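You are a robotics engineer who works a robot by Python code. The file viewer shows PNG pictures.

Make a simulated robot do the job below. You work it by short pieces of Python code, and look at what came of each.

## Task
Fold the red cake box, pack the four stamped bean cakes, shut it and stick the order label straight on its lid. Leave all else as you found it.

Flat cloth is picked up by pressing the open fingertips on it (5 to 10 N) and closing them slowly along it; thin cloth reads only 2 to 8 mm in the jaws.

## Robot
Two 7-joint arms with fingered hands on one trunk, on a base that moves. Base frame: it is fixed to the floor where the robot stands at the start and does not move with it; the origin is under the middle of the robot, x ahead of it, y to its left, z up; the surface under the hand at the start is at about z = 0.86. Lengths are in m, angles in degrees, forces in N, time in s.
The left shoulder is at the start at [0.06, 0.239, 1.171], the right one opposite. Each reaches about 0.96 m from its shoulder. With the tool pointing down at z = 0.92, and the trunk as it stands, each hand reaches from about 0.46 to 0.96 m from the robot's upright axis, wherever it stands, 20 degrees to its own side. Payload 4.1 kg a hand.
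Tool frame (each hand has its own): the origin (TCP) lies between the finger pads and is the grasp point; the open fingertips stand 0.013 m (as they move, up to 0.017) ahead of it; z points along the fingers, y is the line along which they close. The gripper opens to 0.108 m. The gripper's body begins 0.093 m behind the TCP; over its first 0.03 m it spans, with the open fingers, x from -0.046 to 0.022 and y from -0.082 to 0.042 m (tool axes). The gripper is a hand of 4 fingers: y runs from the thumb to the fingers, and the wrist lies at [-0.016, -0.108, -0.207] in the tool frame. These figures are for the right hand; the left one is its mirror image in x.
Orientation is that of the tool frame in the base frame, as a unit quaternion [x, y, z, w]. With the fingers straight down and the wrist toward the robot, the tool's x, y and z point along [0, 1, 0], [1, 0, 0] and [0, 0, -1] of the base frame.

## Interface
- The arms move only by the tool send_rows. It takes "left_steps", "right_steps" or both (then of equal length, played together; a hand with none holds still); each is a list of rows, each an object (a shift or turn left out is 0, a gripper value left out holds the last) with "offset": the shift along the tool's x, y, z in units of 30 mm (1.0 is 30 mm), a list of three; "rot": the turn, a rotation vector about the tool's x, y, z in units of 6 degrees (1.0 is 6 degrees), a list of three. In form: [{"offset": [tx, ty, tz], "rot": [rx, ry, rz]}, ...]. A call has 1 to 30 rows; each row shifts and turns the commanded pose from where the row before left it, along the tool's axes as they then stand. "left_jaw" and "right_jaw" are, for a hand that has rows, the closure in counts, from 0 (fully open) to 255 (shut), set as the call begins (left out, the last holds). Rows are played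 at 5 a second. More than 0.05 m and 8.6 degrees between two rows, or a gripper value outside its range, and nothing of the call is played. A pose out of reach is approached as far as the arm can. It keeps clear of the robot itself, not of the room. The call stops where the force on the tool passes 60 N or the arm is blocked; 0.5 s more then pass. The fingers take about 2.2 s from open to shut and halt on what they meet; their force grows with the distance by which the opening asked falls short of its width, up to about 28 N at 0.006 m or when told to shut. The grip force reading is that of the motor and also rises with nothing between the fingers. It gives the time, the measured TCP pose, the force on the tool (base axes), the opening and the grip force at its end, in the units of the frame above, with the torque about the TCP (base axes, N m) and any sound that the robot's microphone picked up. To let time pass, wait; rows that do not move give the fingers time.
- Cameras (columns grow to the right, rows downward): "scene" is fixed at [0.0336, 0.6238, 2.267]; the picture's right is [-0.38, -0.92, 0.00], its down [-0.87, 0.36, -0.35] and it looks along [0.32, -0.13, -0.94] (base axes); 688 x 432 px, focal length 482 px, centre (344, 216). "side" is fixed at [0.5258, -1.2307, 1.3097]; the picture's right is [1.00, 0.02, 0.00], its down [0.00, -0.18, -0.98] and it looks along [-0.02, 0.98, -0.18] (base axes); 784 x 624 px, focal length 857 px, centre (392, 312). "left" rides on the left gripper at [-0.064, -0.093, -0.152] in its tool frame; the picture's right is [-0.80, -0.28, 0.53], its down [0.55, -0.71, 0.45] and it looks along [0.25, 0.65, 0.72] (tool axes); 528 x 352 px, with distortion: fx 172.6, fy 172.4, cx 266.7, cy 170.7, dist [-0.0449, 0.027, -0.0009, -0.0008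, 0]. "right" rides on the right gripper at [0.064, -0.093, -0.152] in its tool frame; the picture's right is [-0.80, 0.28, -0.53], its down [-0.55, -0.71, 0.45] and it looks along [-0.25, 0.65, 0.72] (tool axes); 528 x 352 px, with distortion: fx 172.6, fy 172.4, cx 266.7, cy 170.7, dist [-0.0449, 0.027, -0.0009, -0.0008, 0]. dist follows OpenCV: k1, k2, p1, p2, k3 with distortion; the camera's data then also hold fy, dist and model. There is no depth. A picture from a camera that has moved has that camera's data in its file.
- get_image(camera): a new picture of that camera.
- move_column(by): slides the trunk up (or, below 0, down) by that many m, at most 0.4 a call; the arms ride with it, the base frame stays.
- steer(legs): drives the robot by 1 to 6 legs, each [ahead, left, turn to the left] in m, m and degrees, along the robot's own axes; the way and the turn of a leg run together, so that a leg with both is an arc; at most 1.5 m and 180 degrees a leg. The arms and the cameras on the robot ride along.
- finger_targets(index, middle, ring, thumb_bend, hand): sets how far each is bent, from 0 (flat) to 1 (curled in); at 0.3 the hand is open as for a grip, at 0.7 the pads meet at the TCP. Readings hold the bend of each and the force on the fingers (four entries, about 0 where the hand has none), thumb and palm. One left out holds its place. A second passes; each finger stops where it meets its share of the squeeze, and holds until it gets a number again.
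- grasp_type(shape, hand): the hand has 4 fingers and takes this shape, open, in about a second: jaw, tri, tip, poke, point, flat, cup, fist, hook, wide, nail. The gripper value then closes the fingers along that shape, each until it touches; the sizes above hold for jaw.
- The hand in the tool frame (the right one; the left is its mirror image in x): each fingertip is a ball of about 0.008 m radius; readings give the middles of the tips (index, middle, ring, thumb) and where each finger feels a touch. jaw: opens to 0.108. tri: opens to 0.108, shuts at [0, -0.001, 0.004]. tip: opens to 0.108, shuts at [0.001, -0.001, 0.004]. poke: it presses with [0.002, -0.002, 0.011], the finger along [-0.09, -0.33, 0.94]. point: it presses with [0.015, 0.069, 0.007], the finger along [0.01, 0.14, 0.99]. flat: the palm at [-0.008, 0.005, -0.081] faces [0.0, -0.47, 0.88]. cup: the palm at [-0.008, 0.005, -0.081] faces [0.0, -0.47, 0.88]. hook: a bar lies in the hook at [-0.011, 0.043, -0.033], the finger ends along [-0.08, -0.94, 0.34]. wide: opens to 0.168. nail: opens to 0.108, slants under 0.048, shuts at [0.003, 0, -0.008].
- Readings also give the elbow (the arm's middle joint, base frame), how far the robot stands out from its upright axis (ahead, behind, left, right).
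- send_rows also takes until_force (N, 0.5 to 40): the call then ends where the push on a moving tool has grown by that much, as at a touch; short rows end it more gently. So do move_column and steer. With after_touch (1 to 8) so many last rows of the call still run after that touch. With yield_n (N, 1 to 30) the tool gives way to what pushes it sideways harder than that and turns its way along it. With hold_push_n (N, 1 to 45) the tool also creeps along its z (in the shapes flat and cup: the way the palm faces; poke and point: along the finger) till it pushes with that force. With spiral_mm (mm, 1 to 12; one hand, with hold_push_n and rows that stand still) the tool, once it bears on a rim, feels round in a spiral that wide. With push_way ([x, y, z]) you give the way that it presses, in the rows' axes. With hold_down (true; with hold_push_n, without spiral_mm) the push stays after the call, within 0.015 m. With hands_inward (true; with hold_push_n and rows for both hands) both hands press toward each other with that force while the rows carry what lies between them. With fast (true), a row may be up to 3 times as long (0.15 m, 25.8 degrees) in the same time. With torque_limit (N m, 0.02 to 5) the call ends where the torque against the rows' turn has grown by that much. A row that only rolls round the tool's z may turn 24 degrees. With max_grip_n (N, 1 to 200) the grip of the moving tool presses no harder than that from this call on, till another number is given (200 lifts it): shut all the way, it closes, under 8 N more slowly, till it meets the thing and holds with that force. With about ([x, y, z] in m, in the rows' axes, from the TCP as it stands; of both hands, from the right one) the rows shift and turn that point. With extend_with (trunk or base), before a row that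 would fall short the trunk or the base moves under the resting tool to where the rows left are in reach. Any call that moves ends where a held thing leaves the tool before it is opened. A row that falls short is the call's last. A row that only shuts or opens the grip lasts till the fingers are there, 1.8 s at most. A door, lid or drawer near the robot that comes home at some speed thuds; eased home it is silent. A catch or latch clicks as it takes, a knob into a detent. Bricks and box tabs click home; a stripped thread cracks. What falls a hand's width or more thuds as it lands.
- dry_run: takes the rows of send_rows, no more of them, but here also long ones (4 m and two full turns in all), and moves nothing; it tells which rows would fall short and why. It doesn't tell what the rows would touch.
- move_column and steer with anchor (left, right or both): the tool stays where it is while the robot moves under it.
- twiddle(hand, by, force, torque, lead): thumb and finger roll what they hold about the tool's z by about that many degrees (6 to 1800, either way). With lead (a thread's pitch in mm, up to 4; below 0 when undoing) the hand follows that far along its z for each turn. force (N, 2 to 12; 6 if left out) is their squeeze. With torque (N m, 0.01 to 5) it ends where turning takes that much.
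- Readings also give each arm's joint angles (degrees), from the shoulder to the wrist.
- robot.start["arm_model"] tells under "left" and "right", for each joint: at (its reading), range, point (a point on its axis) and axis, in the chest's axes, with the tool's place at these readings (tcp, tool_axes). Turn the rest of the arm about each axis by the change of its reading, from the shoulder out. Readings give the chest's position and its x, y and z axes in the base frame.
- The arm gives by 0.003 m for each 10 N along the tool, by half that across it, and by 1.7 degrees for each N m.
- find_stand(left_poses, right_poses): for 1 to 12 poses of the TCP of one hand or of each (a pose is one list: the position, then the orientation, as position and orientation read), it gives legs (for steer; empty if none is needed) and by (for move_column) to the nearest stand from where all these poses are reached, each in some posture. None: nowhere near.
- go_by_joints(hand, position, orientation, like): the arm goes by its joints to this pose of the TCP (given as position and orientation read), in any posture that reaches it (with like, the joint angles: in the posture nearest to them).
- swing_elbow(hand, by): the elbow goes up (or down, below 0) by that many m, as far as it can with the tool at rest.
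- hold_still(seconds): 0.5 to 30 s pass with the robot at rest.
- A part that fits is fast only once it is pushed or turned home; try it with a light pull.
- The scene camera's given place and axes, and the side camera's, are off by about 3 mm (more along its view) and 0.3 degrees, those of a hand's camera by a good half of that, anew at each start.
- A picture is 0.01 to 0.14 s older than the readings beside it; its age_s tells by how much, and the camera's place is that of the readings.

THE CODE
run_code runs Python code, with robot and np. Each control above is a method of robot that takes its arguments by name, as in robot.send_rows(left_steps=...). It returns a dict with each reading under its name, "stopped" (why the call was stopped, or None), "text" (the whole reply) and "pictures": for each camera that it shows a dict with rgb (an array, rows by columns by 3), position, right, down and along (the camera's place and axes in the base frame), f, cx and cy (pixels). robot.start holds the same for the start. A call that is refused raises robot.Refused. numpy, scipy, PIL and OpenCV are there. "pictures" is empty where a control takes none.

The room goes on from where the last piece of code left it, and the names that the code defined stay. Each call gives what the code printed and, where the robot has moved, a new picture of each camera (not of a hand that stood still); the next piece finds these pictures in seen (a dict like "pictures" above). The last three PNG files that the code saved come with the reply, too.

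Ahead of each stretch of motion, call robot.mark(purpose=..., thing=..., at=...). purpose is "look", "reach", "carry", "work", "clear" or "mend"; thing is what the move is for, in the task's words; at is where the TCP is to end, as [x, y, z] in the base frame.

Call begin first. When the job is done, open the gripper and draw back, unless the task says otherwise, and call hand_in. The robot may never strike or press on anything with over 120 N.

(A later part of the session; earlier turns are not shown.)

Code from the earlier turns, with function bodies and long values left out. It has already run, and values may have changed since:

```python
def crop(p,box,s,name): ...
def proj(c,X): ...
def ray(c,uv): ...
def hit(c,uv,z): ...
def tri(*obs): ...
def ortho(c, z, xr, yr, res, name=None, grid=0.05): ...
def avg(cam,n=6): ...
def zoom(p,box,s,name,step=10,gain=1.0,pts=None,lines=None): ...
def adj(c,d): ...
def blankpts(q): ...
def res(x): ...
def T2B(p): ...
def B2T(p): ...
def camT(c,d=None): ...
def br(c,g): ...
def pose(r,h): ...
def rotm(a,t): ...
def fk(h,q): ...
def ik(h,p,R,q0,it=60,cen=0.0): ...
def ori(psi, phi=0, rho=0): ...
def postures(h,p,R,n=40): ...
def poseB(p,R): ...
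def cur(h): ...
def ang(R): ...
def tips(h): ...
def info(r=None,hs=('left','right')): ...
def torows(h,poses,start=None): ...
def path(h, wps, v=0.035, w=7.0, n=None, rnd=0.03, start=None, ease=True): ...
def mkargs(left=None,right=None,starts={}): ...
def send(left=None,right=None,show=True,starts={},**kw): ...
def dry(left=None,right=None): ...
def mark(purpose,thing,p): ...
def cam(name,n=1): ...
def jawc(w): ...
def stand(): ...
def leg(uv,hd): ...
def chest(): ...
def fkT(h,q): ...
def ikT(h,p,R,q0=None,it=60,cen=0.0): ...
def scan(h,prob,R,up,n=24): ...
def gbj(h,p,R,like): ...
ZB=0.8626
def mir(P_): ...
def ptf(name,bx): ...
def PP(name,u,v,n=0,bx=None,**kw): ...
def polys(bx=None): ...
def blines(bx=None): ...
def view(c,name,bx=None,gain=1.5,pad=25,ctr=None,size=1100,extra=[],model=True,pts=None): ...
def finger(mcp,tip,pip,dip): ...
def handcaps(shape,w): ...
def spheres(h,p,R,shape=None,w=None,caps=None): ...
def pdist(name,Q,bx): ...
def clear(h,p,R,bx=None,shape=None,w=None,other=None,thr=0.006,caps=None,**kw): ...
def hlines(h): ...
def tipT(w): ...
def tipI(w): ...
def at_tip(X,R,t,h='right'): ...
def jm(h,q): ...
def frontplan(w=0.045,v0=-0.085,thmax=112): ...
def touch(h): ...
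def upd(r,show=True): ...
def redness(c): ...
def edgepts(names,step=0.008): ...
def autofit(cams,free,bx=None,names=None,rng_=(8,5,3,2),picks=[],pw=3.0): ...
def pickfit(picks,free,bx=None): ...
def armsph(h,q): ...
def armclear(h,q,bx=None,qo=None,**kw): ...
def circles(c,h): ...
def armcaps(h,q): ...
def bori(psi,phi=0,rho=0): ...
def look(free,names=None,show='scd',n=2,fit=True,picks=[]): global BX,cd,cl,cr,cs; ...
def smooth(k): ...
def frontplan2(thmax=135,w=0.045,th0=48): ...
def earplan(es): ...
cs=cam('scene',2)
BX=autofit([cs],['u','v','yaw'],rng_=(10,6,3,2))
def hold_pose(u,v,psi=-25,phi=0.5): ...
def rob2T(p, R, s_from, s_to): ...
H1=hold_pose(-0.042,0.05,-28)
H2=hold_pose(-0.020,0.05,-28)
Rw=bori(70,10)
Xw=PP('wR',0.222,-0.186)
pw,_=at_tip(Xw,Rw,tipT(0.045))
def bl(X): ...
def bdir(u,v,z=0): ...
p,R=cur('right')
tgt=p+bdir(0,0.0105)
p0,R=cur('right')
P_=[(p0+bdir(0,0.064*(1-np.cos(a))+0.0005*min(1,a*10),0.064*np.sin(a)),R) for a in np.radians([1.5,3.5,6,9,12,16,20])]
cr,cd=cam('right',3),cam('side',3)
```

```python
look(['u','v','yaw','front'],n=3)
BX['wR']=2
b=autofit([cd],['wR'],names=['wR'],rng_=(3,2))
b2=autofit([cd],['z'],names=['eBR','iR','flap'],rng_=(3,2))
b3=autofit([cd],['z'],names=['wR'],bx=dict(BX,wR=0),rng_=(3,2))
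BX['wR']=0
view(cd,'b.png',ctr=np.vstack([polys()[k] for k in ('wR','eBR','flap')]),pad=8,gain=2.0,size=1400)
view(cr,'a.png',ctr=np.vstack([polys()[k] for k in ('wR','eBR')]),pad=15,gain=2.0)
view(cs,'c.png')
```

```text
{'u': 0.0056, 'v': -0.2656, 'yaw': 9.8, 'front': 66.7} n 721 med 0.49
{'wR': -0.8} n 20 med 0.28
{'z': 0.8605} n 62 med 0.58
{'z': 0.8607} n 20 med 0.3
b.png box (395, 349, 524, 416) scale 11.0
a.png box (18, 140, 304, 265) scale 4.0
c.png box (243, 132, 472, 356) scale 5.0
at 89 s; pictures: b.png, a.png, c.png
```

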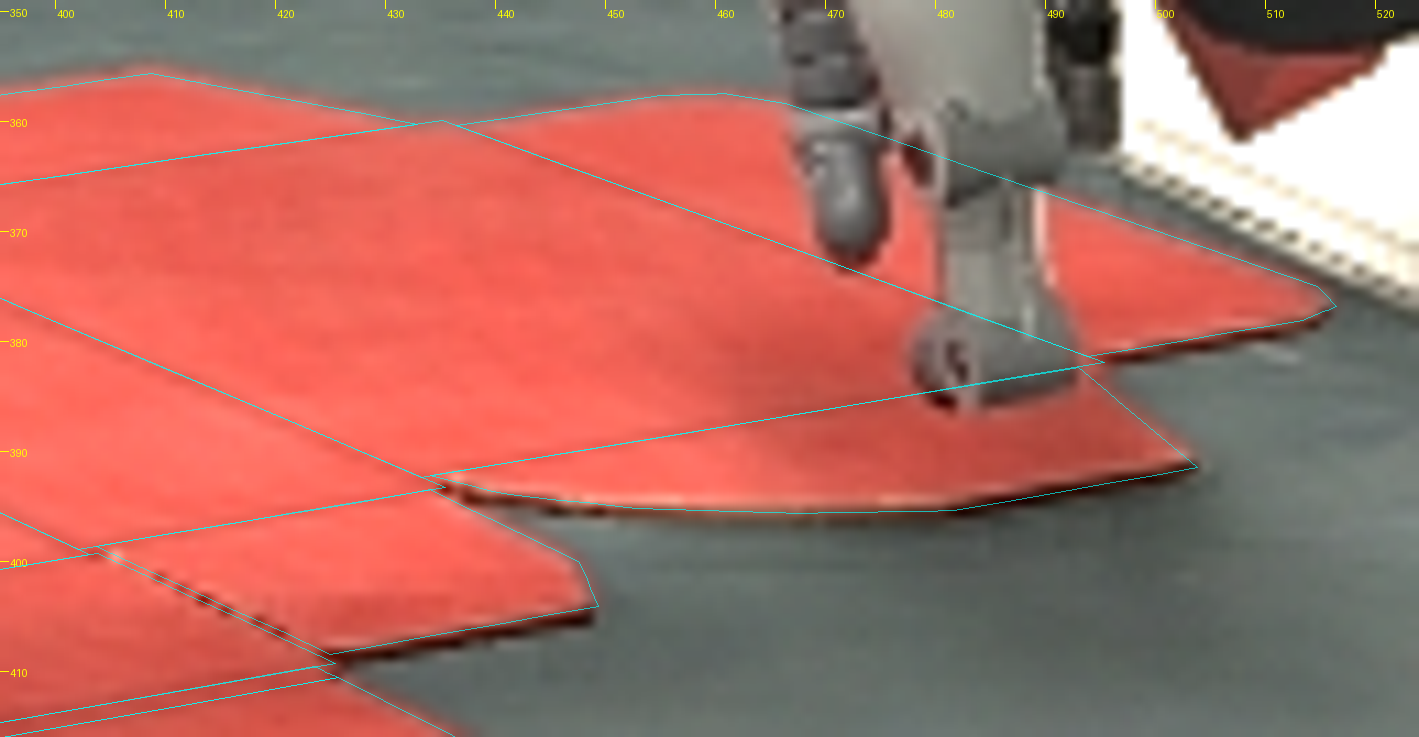

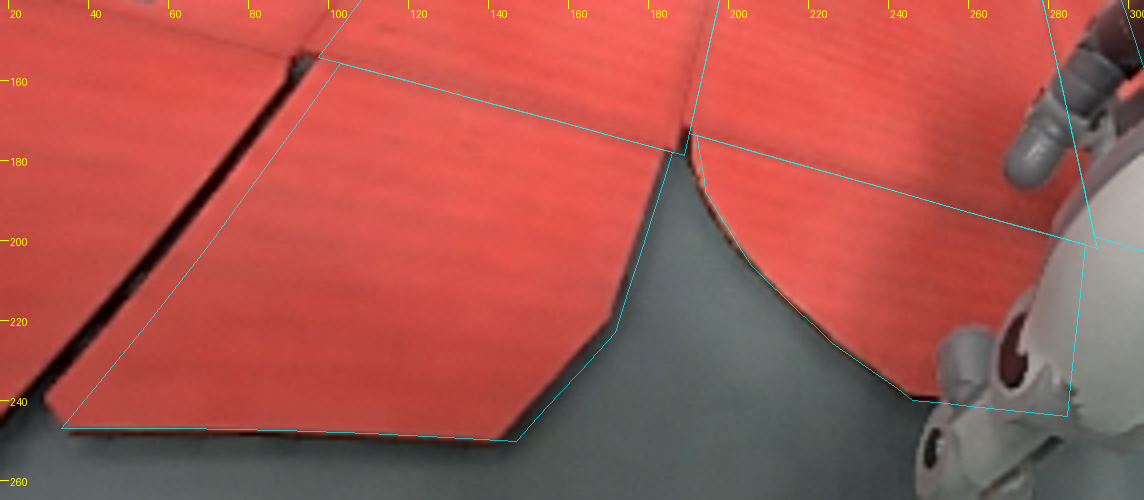

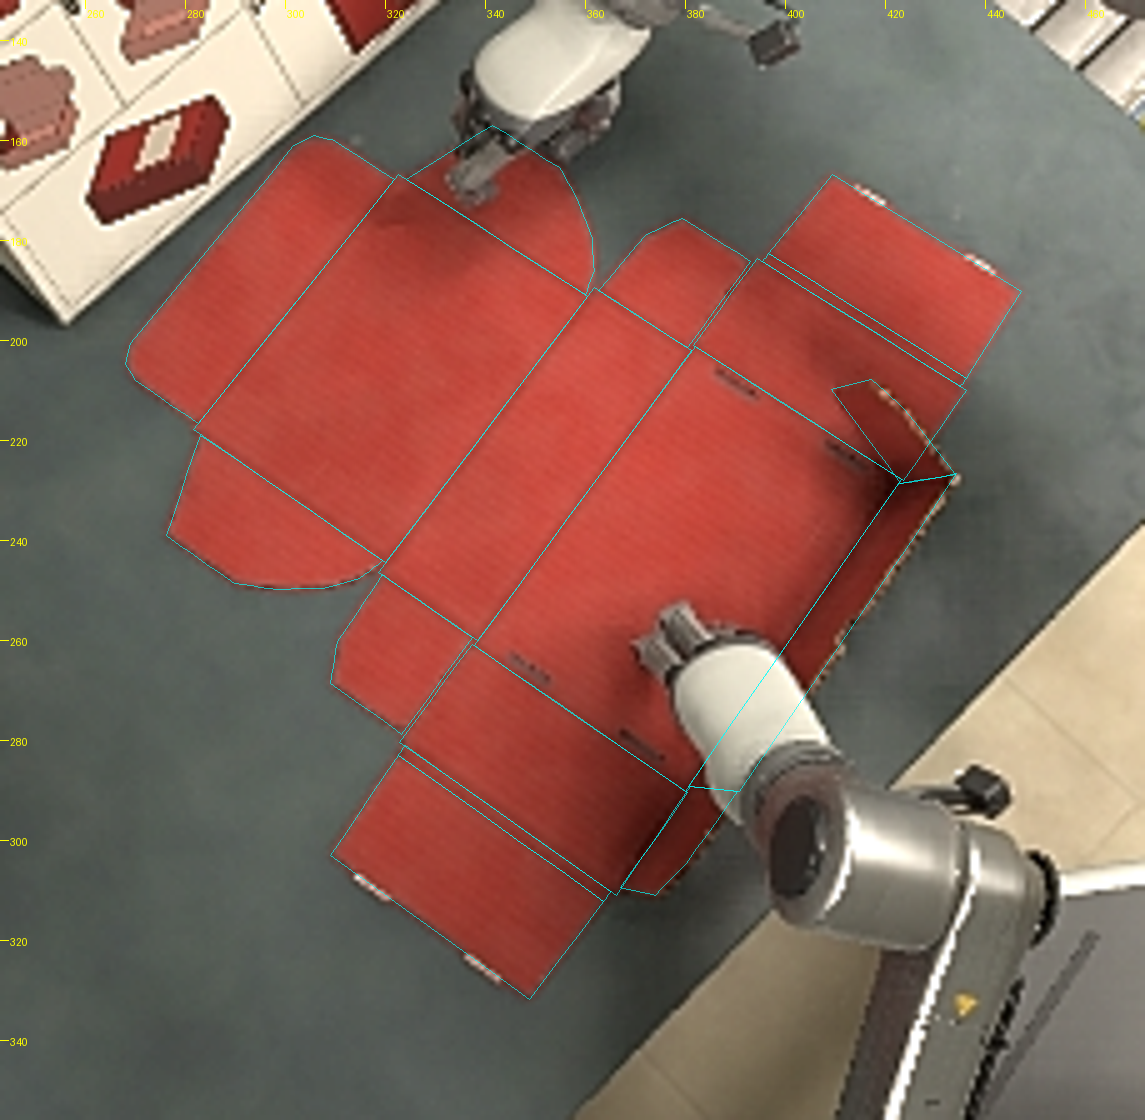

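```python
mark('mend','right wing of the lid',cur('right')[0]-[0,0,0.022])
p,R=cur('left')
r=send(left=path('left',[(p-0.001*np.array([R[0,1],R[1,1],0]),R)],n=5),hold_push_n=20,hold_down=True,show=False)
Rw=bori(76,10); Xw=PP('wR',0.228,-0.1835); Xw[2]=0.8697
pw,_=at_tip(Xw,Rw,tipT(0.045))
r=send(right=path('right',[(pw+[0,0,0.012],Rw),(pw+[0,0,0.004],Rw)],v=0.008),show=False)
r=send(right=path('right',[(pw+[0,0,-0.003],Rw)],n=6,ease=False),until_force=1.5,show=False)
print(bl(tips('right')[3]),[None if t is None else bl(t) for t in touch('right')])
p,R=cur('right')
r=send(right=path('right',[(p+bdir(0,0.011),R)],n=8,ease=False),until_force=3)
print(bl(tips('right')[3]),[None if t is None else bl(t) for t in touch('right')])
```

```text
[ 0.225  -0.1819  0.0184] []
t 95.2 stopped: None
  > right joints allow a turn about the tool's z of: [0.0, 0.0]
l p [-0.0881 -0.2076  0.8728] ang [-18.7   2.7   0.3] F [ 4.6 -1.1 21.1] w 0.1009 ff [0.0, 16.9, 0.1, 0.0, 3.8, 0.1] q [ 18  31 -52 130   9 -81  41] elb [-0.41  0.08  0.96]
r p [ 0.2582 -0.3646  0.8757] ang [83.7 10.2 -0.1] F [-0.1 -0.2 -0.4] w 0.0451 ff [0.0, 0.1, 0.0, 0.0, 0.0, 0.0] q [  74   22 -144   17   36   61   73] elb [-0.07 -0.57  1.16]
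[ 0.2249 -0.1711  0.0177] []
at 95 s; pictures: scene, right, left, side
```

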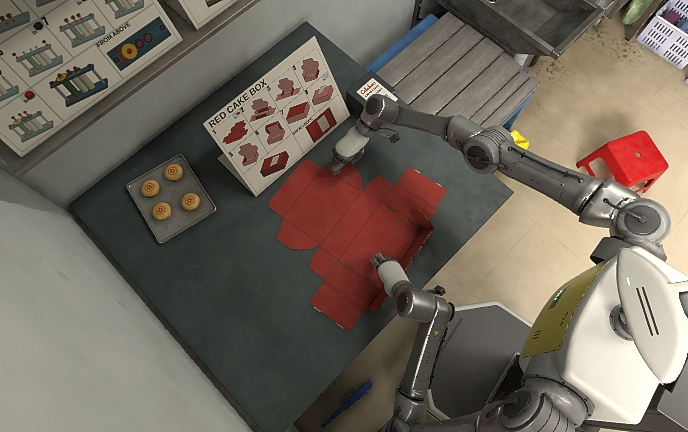

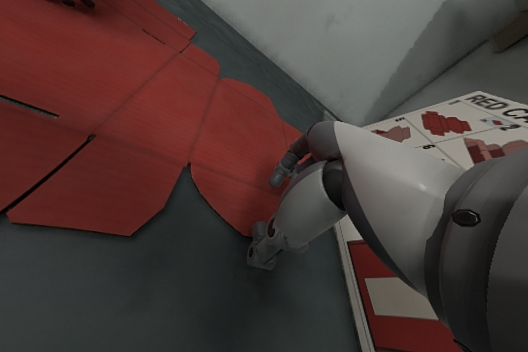

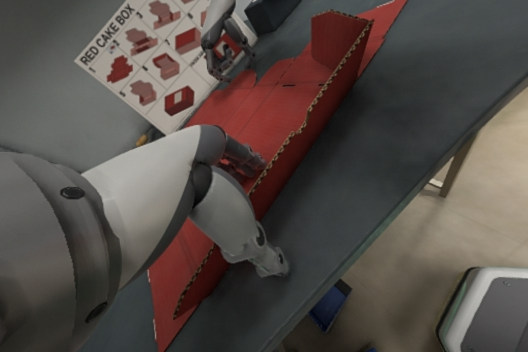

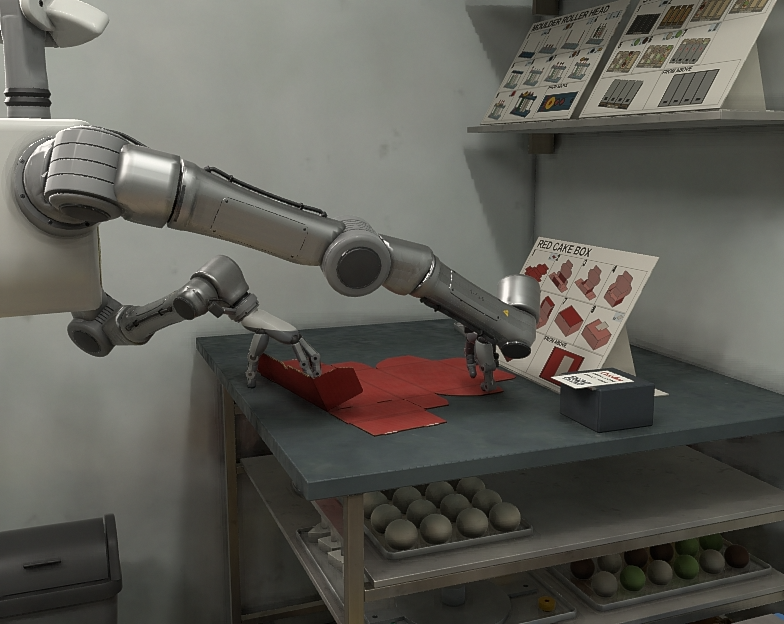

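```python
def ok(left=None,right=None):
    d=robot.dry_run(**mkargs(left,right)); t=d['text'].split('\n')[0]
    if 'every row is in reach' not in t: print('DRY',d['text']); return False
    return True
def rep(h='right'): print(h[0],'tips',bl(tips(h))[[0,3]].round(4).tolist(),'touch',[None if t is None else bl(t).round(4).tolist() for t in touch(h)])
Rw=bori(58,10); Xw=PP('wR',0.226,-0.1845); Xw[2]=0.8697
pw,_=at_tip(Xw,Rw,tipT(0.045))
P_=path('right',[(pw+[0,0,0.010],Rw),(pw+[0,0,0.003],Rw)],v=0.008,w=5)
if ok(right=P_+[(pw-[0,0,0.004],Rw)]):
    r=send(right=P_); rep()
    p,R=cur('right')
    if np.linalg.norm(p-pw)<0.006:
        r=send(right=path('right',[(pw+[0,0,-0.003],Rw)],n=6,ease=False),until_force=1.5); rep()
```

```text
t 99.8 stopped: None
  > right joints allow a turn about the tool's z of: [140.0, -10.0]
l p [-0.0894 -0.2097  0.8732] ang [-18.9   2.8   0.4] F [-0.7  1.2 21.1] w 0.0994 ff [0.0, 18.1, 0.0, 0.0, 3.2, 0.0] q [ 19  32 -52 131  10 -82  41] elb [-0.41  0.08  0.95]
r p [ 0.2683 -0.381   0.8699] ang [67.9  9.5 -0. ] F [ 0.1 -0.9 -0.7] w 0.0451 ff [0.0, 0.1, 0.1, 0.0, 0.0, 0.0] q [  76   34 -121   42   16   35   81] elb [-0.06 -0.63  1.2 ]
r tips [[0.2547, -0.1346, 0.0209], [0.2241, -0.1858, 0.0123]] touch []
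t 102.0 stopped: stopped in row 6 (right hand): the force on the tool changed by as much as was asked; the commanded pose now lies on the row's line, as far along as the tool got
  > right joints allow a turn about the tool's z of: [140.0, -10.0]
  > stopped in row 6 (right hand): the force on the tool changed by as much as was asked; the commanded pose now lies on the row's line, as far along as the tool got
l p [-0.0915 -0.2082  0.8727] ang [-18.6   2.6   0.4] F [-3.8  0.9 18.9] w 0.0993 ff [0.0, 16.1, 0.1, 0.0, 2.6, 0.0] q [ 19  32 -52 131  10 -82  41] elb [-0.41  0.08  0.95]
r p [ 0.2691 -0.3777  0.866 ] ang [67.9 10.1 -0.1] F [-0.3  0.5  0. ] w 0.0451 ff [0.0, 0.0, 0.0, 0.1, 0.7, 0.1] q [  75   33 -121   41   16   35   80] elb [-0.06 -0.62  1.2 ]
r tips [[0.256, -0.1315, 0.0172], [0.2254, -0.1827, 0.008]] touch [None, None, None, [0.2236, -0.1764, -0.0014]]
at 102 s; pictures: scene, right, side
```

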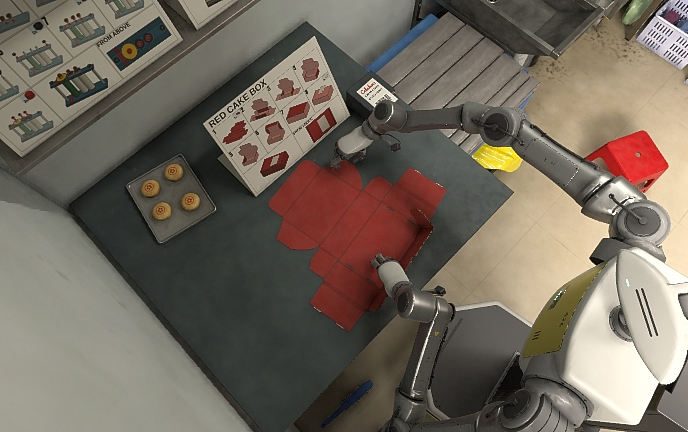

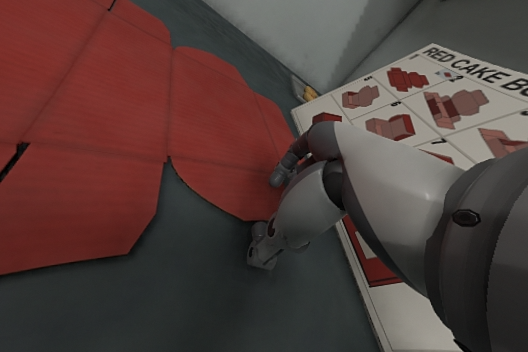

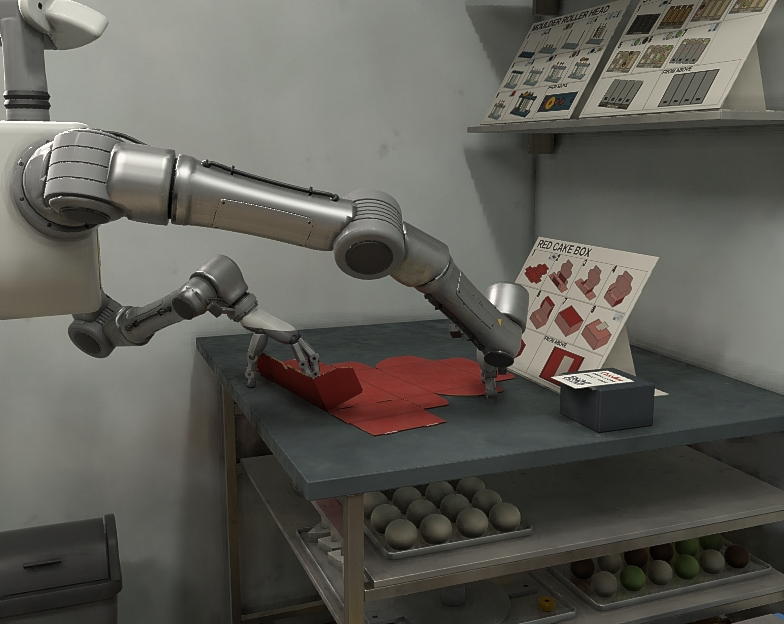

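```python
p,R=cur('right'); tgt=p+bdir(0,0.008)
mark('work','right wing of the lid',tgt)
r=send(right=[(p,R)]*3+path('right',[(tgt,R)],n=6,ease=False)+[(tgt,R)]*2,hold_push_n=3); rep()
cr,cd=cam('right',3),cam('side',3)
zoom(cr,(190,150,330,290),7,'a.png',gain=1.8); zoom(cd,(430,355,530,415),11,'b.png',gain=1.8)
```

```text
t 105.0 stopped: None
  > right joints allow a turn about the tool's z of: [140.0, -10.0]
l p [-0.0921 -0.2075  0.8731] ang [-18.4   2.6   0.4] F [-6.1  2.9 19.8] w 0.1 ff [0.0, 16.7, 0.1, 0.0, 3.0, 0.1] q [ 19  32 -52 131  10 -82  41] elb [-0.41  0.08  0.95]
r p [ 0.2671 -0.3721  0.865 ] ang [67.9 10.  -0.1] F [ 0.  -1.3  1.5] w 0.0456 ff [0.0, 0.0, 0.0, 0.1, 2.4, 0.1] q [  75   32 -121   41   16   35   81] elb [-0.06 -0.62  1.2 ]
r tips [[0.2549, -0.1257, 0.0162], [0.224, -0.1769, 0.0065]] touch [None, None, None, [0.2231, -0.1712, -0.0019]]
at 106 s; pictures: scene, right, side, a.png, b.png
```

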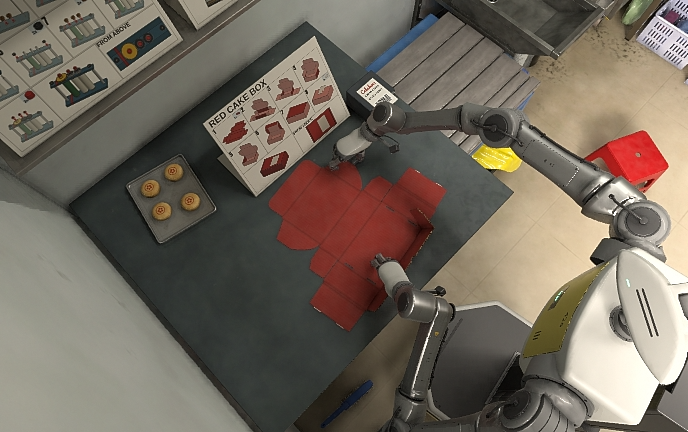

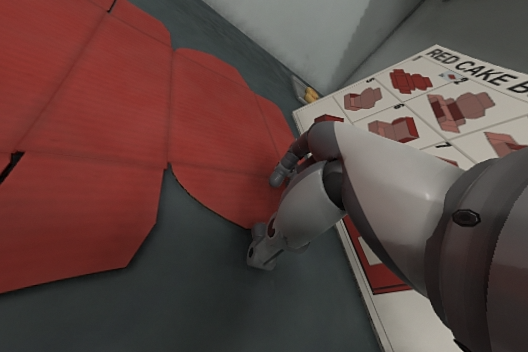

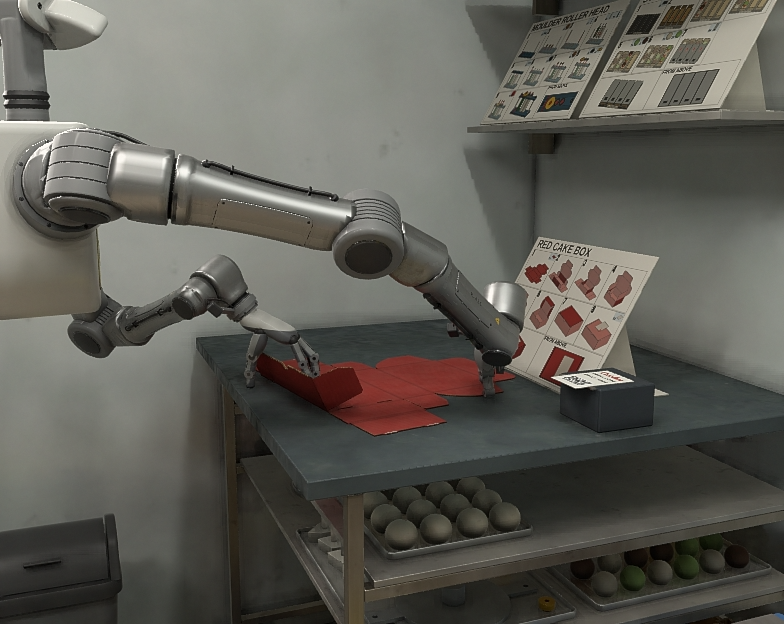

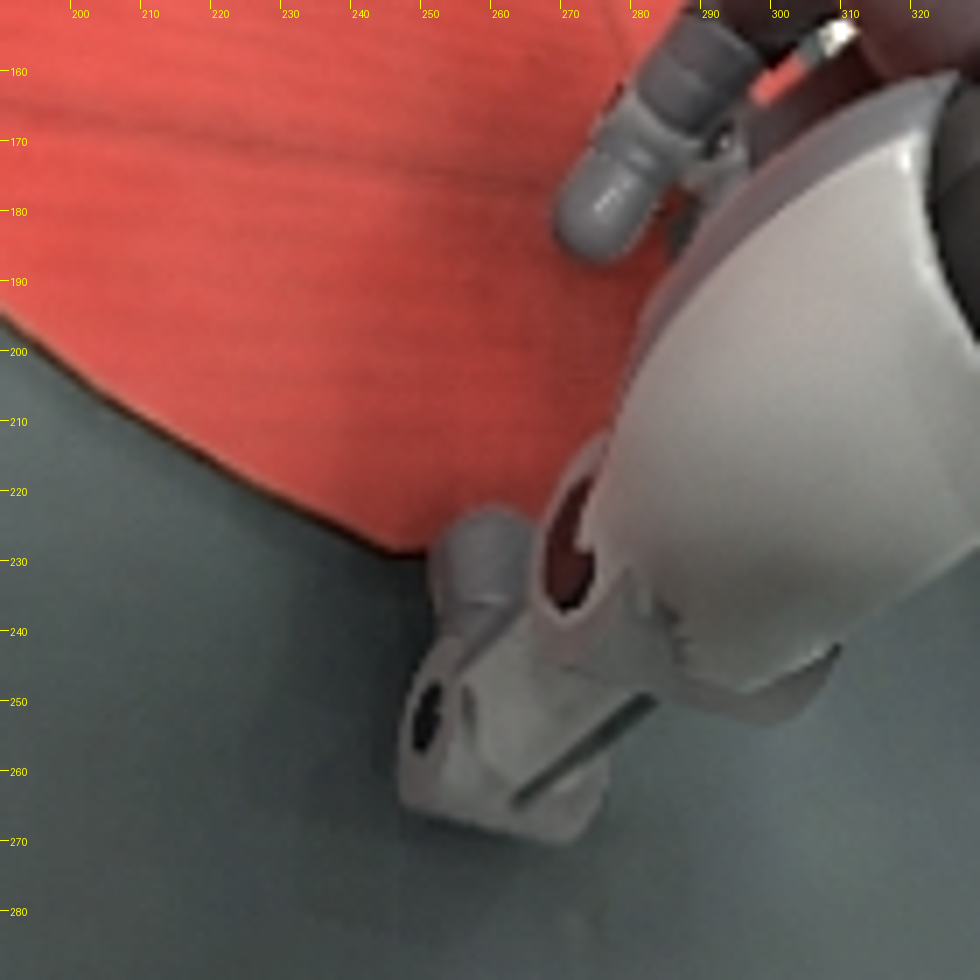

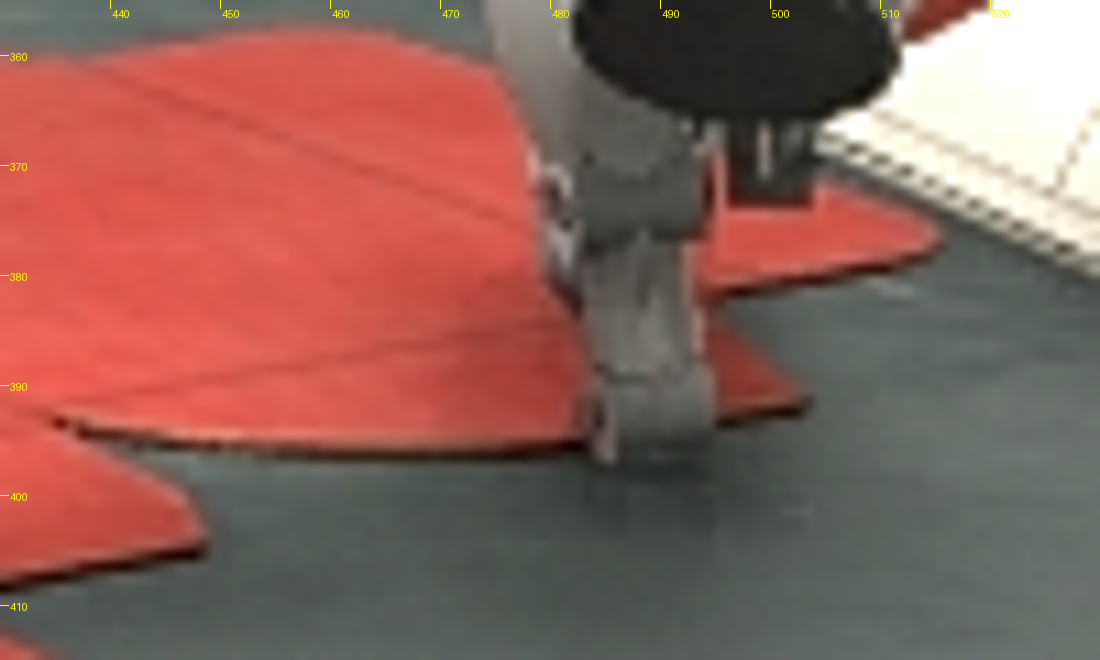

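```python
p,R=cur('right'); way=[float(a) for a in R.T@bdir(0,1)]
P_=[(p,R)]*3+[(p+[0,0,z],R) for z in (0.001,0.002,0.0035,0.005,0.007,0.009,0.012,0.012)]
r=send(right=P_,hold_push_n=3,push_way=way); rep()
look(['u','v','yaw'],names=['iL','iR','sL','sR'],n=3)
zoom(cr,(130,110,330,290),5,'a.png',gain=1.8); zoom(cd,(390,335,530,415),8,'b.png',gain=1.8)
```

```text
t 110.4 stopped: None
  > right joints allow a turn about the tool's z of: [140.0, -10.0]
l p [-0.0922 -0.2076  0.873 ] ang [-18.7   2.9   0.5] F [-6.1  2.3 20.9] w 0.1015 ff [0.0, 18.3, 0.1, 0.0, 2.1, 0.0] q [ 18  32 -52 131   9 -82  41] elb [-0.41  0.08  0.95]
r p [ 0.2671 -0.3712  0.8769] ang [68.  10.2 -0.1] F [ 1.3 -1.5  0.1] w 0.0449 ff [0.0, 0.0, 0.0, 0.0, 3.7, 0.1] q [  76   34 -121   43   15   34   81] elb [-0.06 -0.63  1.2 ]
r tips [[0.255, -0.1248, 0.0282], [0.2242, -0.1761, 0.0182]] touch [None, None, None, [0.2243, -0.1707, 0.0121]]
{'u': 0.0055, 'v': -0.265, 'yaw': 10.1} n 190 med 0.31
at 113 s; pictures: scene, right, side, a.png, b.png
```

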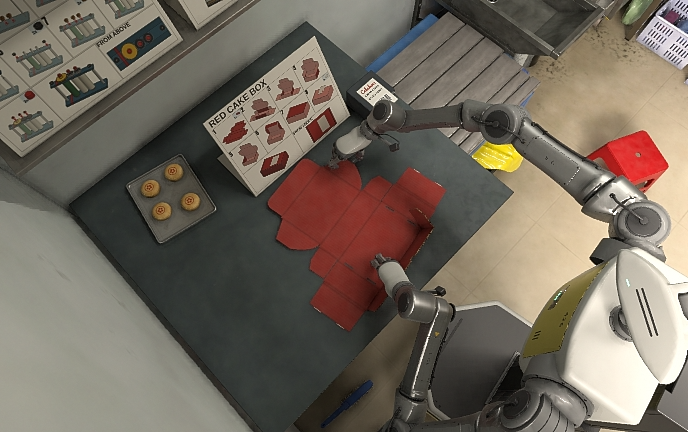

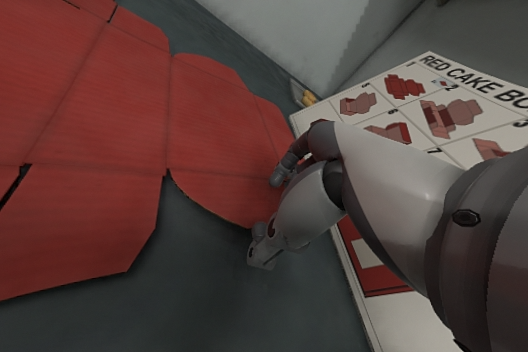

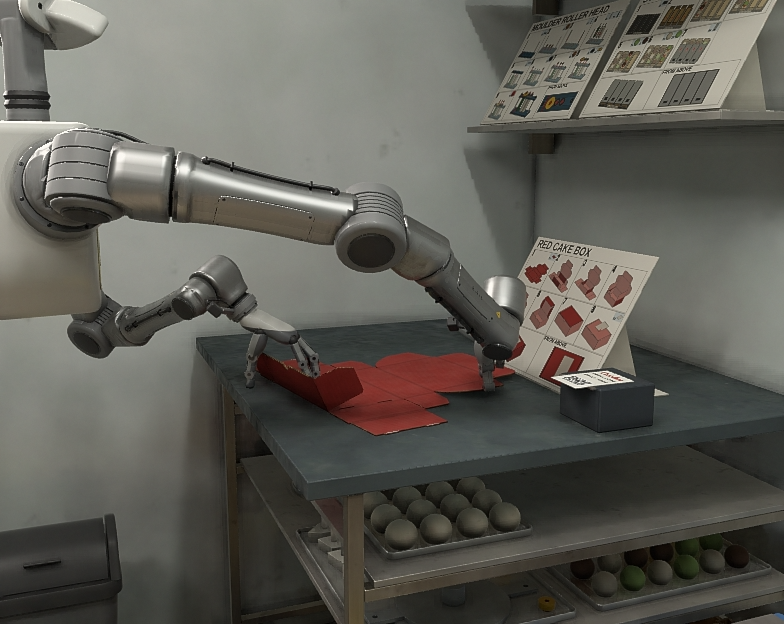

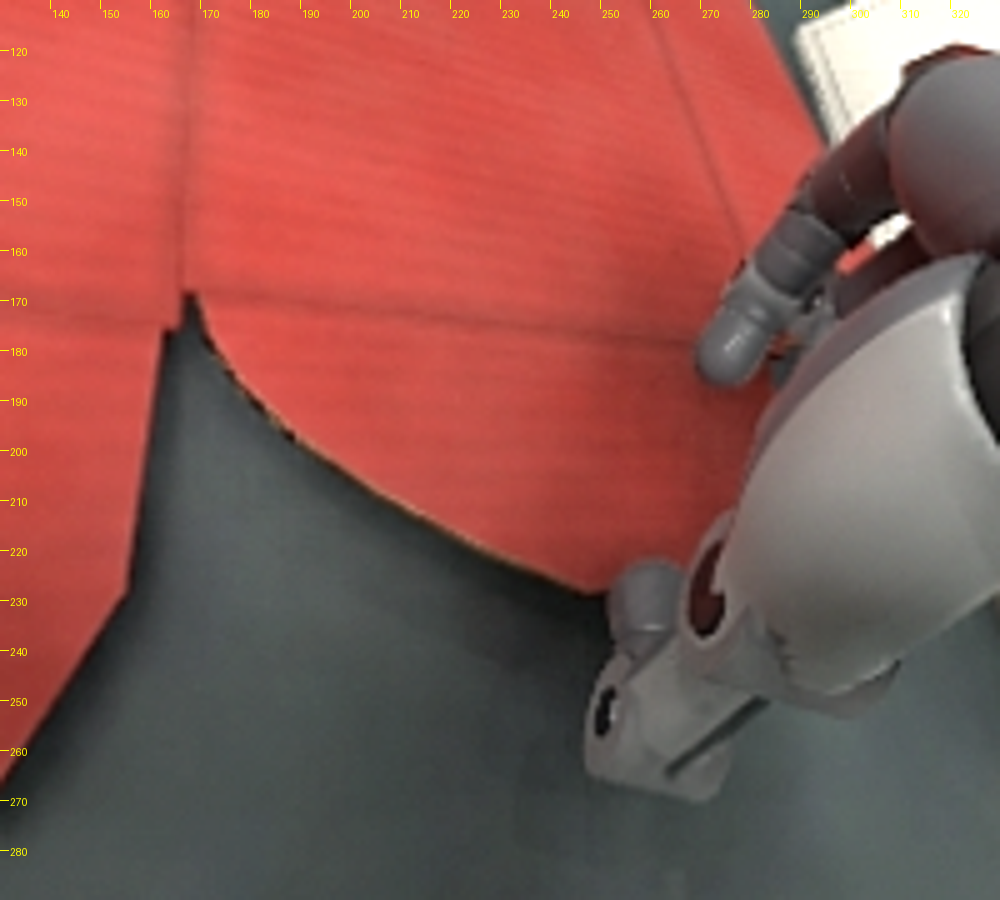

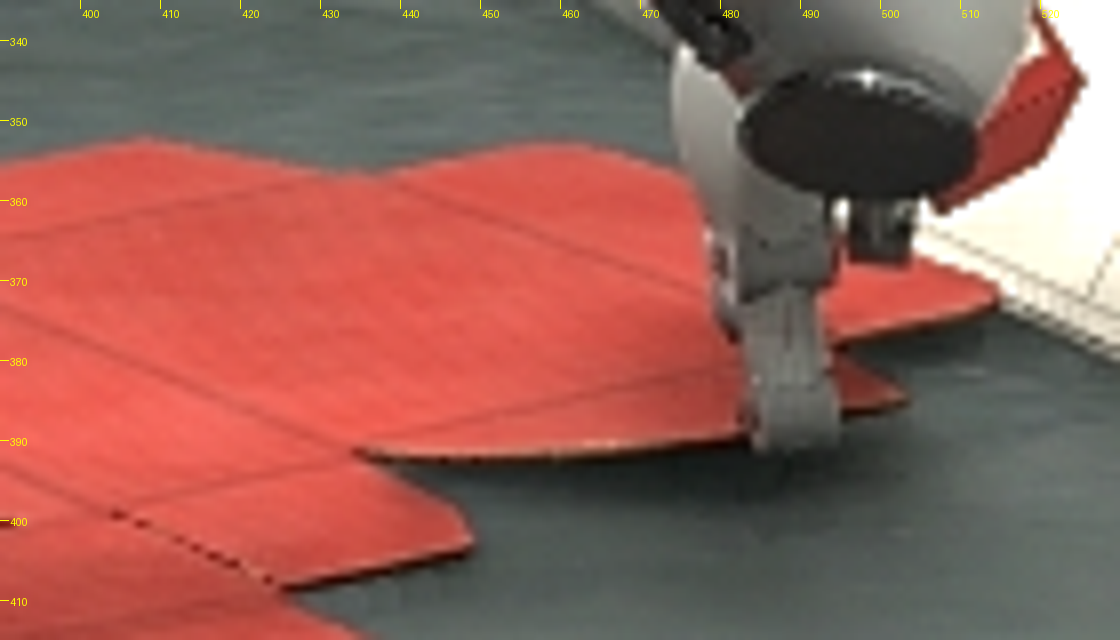

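```python
p0,R=cur('right'); a0=np.radians(9); r0=0.0631
P_=[]
for w_ in (13,18,24,31,38,45,52,59,65):
    a=np.radians(w_); rr=r0+0.0010*smooth((w_-10)/30)
    P_.append((p0+bdir(0,r0*np.cos(a0)-rr*np.cos(a),rr*np.sin(a)-r0*np.sin(a0)),R))
print(clear('right',*P_[-1],wR=65,thr=0.008))
if ok(right=P_):
    r=send(right=P_,until_force=5); rep()
    cr,cd=cam('right',3),cam('side',3)
    zoom(cr,(130,110,330,290),5,'a.png',gain=1.8); zoom(cd,(390,320,530,415),8,'b.png',gain=1.8)
```

```text
t3-wR 2, | other cam-m1 277
t 118.1 stopped: None
  > right joints allow a turn about the tool's z of: [140.0, -20.0]
l p [-0.0919 -0.2083  0.8727] ang [-18.2   2.4   0.4] F [-1.7  2.4 19.8] w 0.1018 ff [0.1, 17.1, 0.0, 0.0, 2.5, 0.0] q [ 18  31 -52 131   9 -82  41] elb [-0.41  0.08  0.95]
r p [ 0.2612 -0.3355  0.9241] ang [68.  10.1 -0.1] F [ 1.3 -1.6 -0.1] w 0.0443 ff [0.0, 0.1, 0.1, 0.1, 3.2, 0.0] q [  83   35 -121   51   13   30   87] elb [-0.05 -0.63  1.25]
r tips [[0.2547, -0.0907, 0.0753], [0.2248, -0.1405, 0.066]] touch [None, None, None, [0.2232, -0.1345, 0.0591]]
at 119 s; pictures: scene, right, side, a.png, b.png
```

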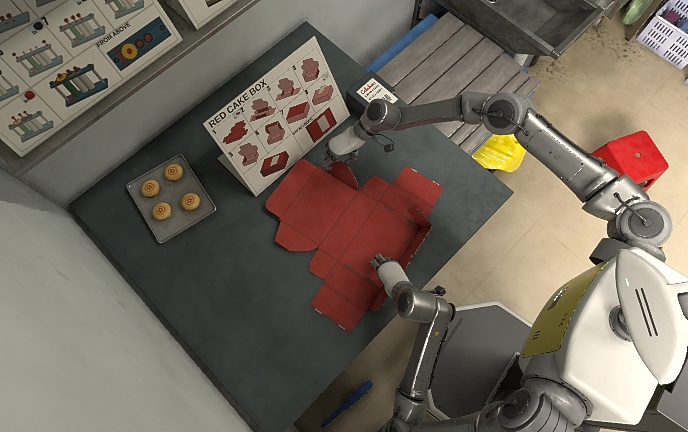

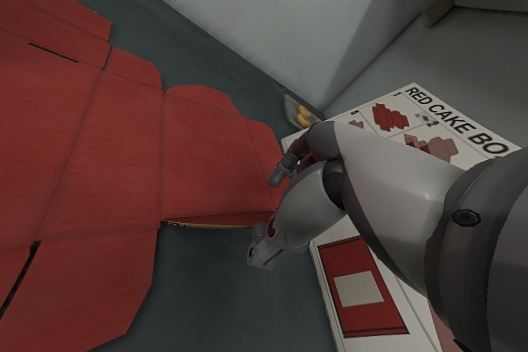

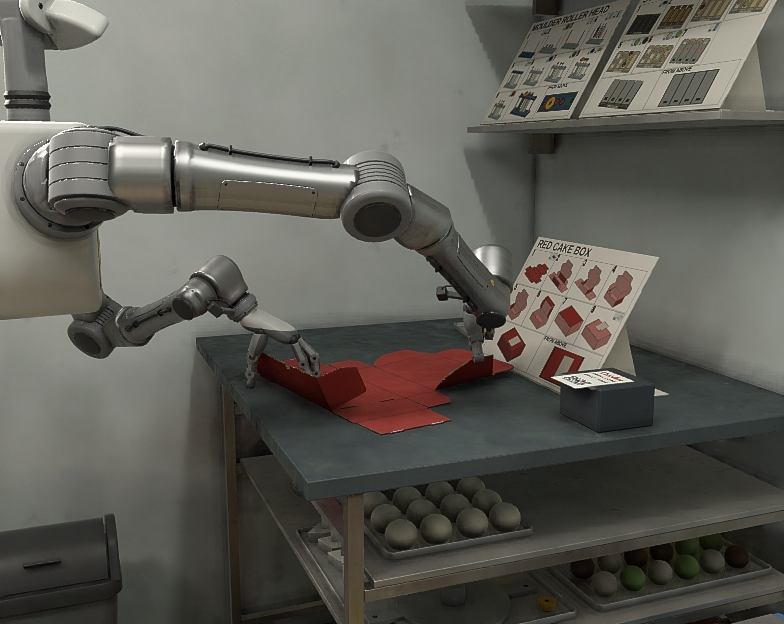

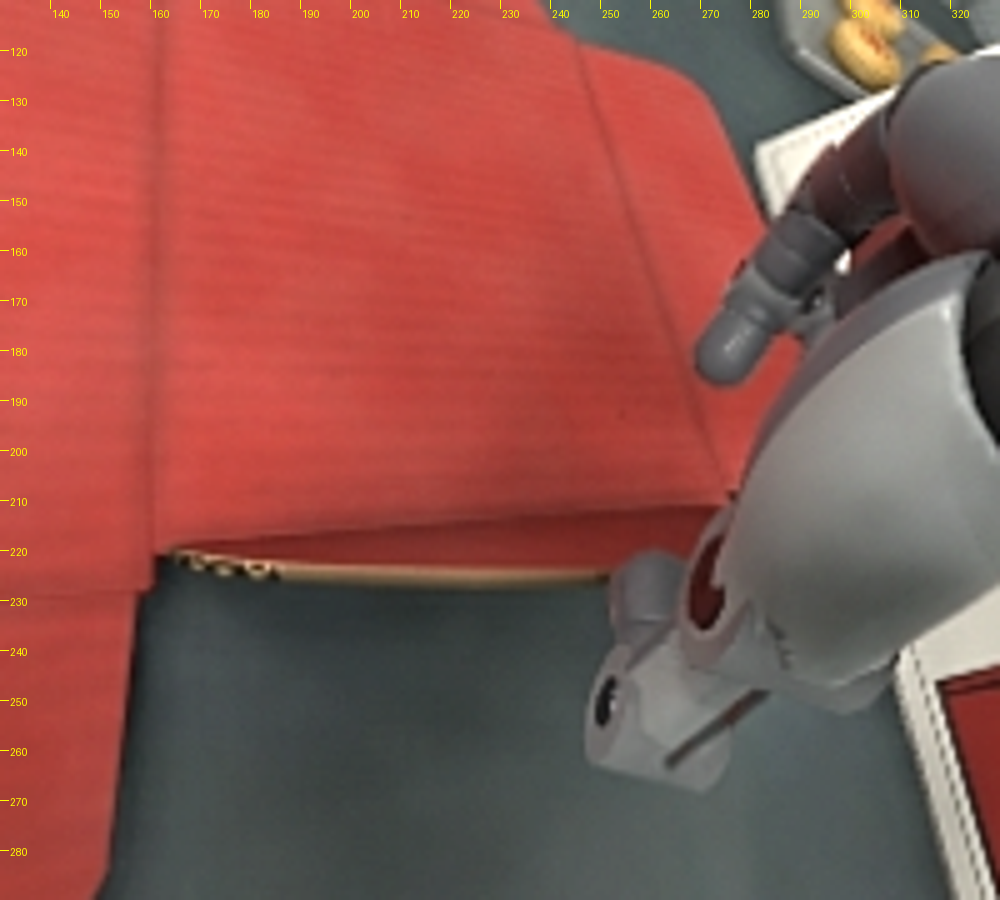

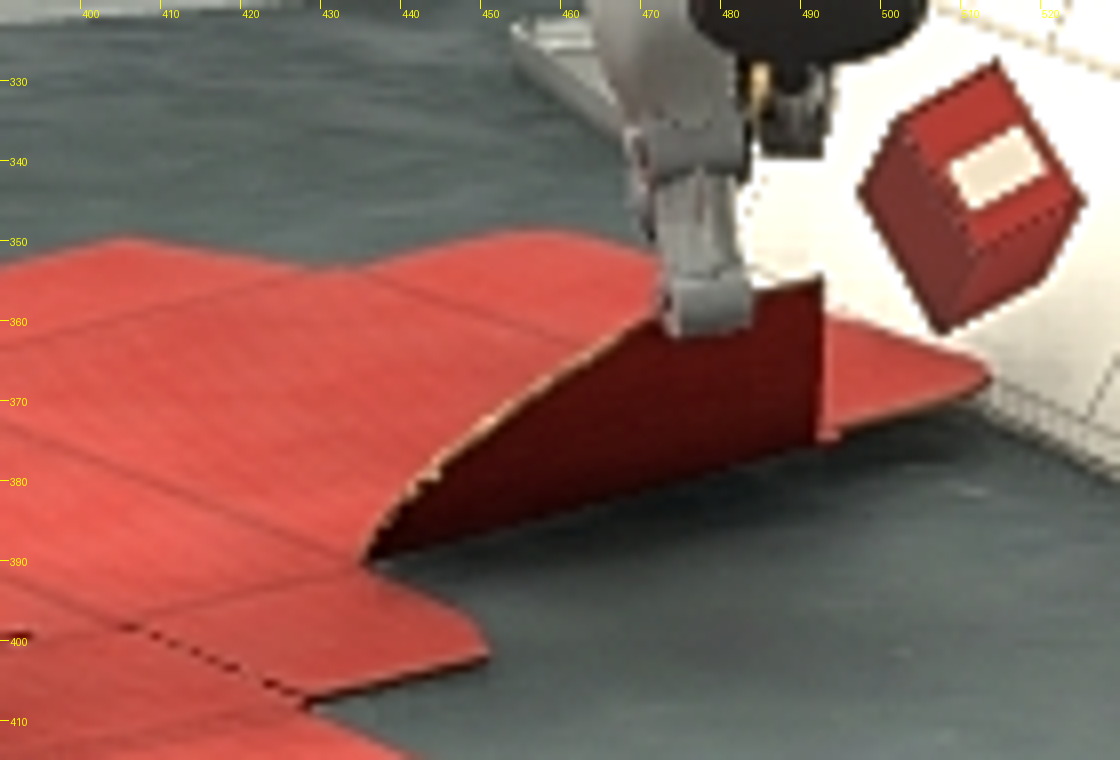

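```python
p,R=cur('right')
W=[(p+bdir(0,-0.020,-0.012),R),(p+bdir(-0.01,-0.05,-0.012),R),(p+bdir(-0.065,-0.13,0.0),bori(56,0))]
mark('reach','back wall of the box',W[-1][0])
P_=path('right',W,v=0.02,rnd=0.01)
if ok(right=P_):
    r=send(right=P_,show=False)
    r=upd(robot.finger_targets(hand='right',index=0.04,middle=0.95,ring=0.95,thumb_bend=0.95))
    print(r['right_fingertips'],r['right_bend'],r['right_shape'])
    BX.update(wR=35,yaw=11.5)
    look(['u','v','yaw','wR','back'],n=3)
    p,R=cur('right'); u,v=proj(cs,p).astype(int); zoom(cs,(u-60,v-60,u+60,v+60),8,'a.png',gain=1.6,pts=tips('right'))
    u,v=proj(cd,p).astype(int); zoom(cd,(u-90,v-100,u+90,v+50),6,'b.png',gain=1.6,pts=tips('right'),lines=blines())
    view(cr,'c.png',pts=tips('right'))
```

```text
t 123.7 stopped: None
l p [-0.0902 -0.2064  0.8713] ang [-18.2   2.7   0.5] F [-0.   3.4 19.2] w 0.1017 ff [0.1, 18.1, 0.0, 0.0, 1.7, 0.0] q [ 19  31 -52 130   9 -82  41] elb [-0.41  0.08  0.95]
r p [ 0.2212 -0.4745  0.9247] ang [66.2  0.2  0. ] F [0.8 0.1 0.8] w 0.0342 ff [0.1, 0.0, 0.0, 0.0, 0.0, 0.0] q [  88   50 -129   66    5   29   91] elb [-0.07 -0.71  1.3 ]
[[0.0092, 0.0703, -0.0068], [-0.0108, -0.0132, -0.0528], [-0.0272, -0.016, -0.0591], [0.0085, 0.0211, -0.016]] [0.29, 0.95, 0.95, 0.87] fingers
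{'u': 0.009, 'v': -0.2636, 'yaw': 11.7, 'wR': 30.7, 'back': 0.3} n 729 med 0.44
c.png box (0, 0, 329, 352) scale 3.0
at 126 s; pictures: scene, right, side, a.png, b.png, c.png
```

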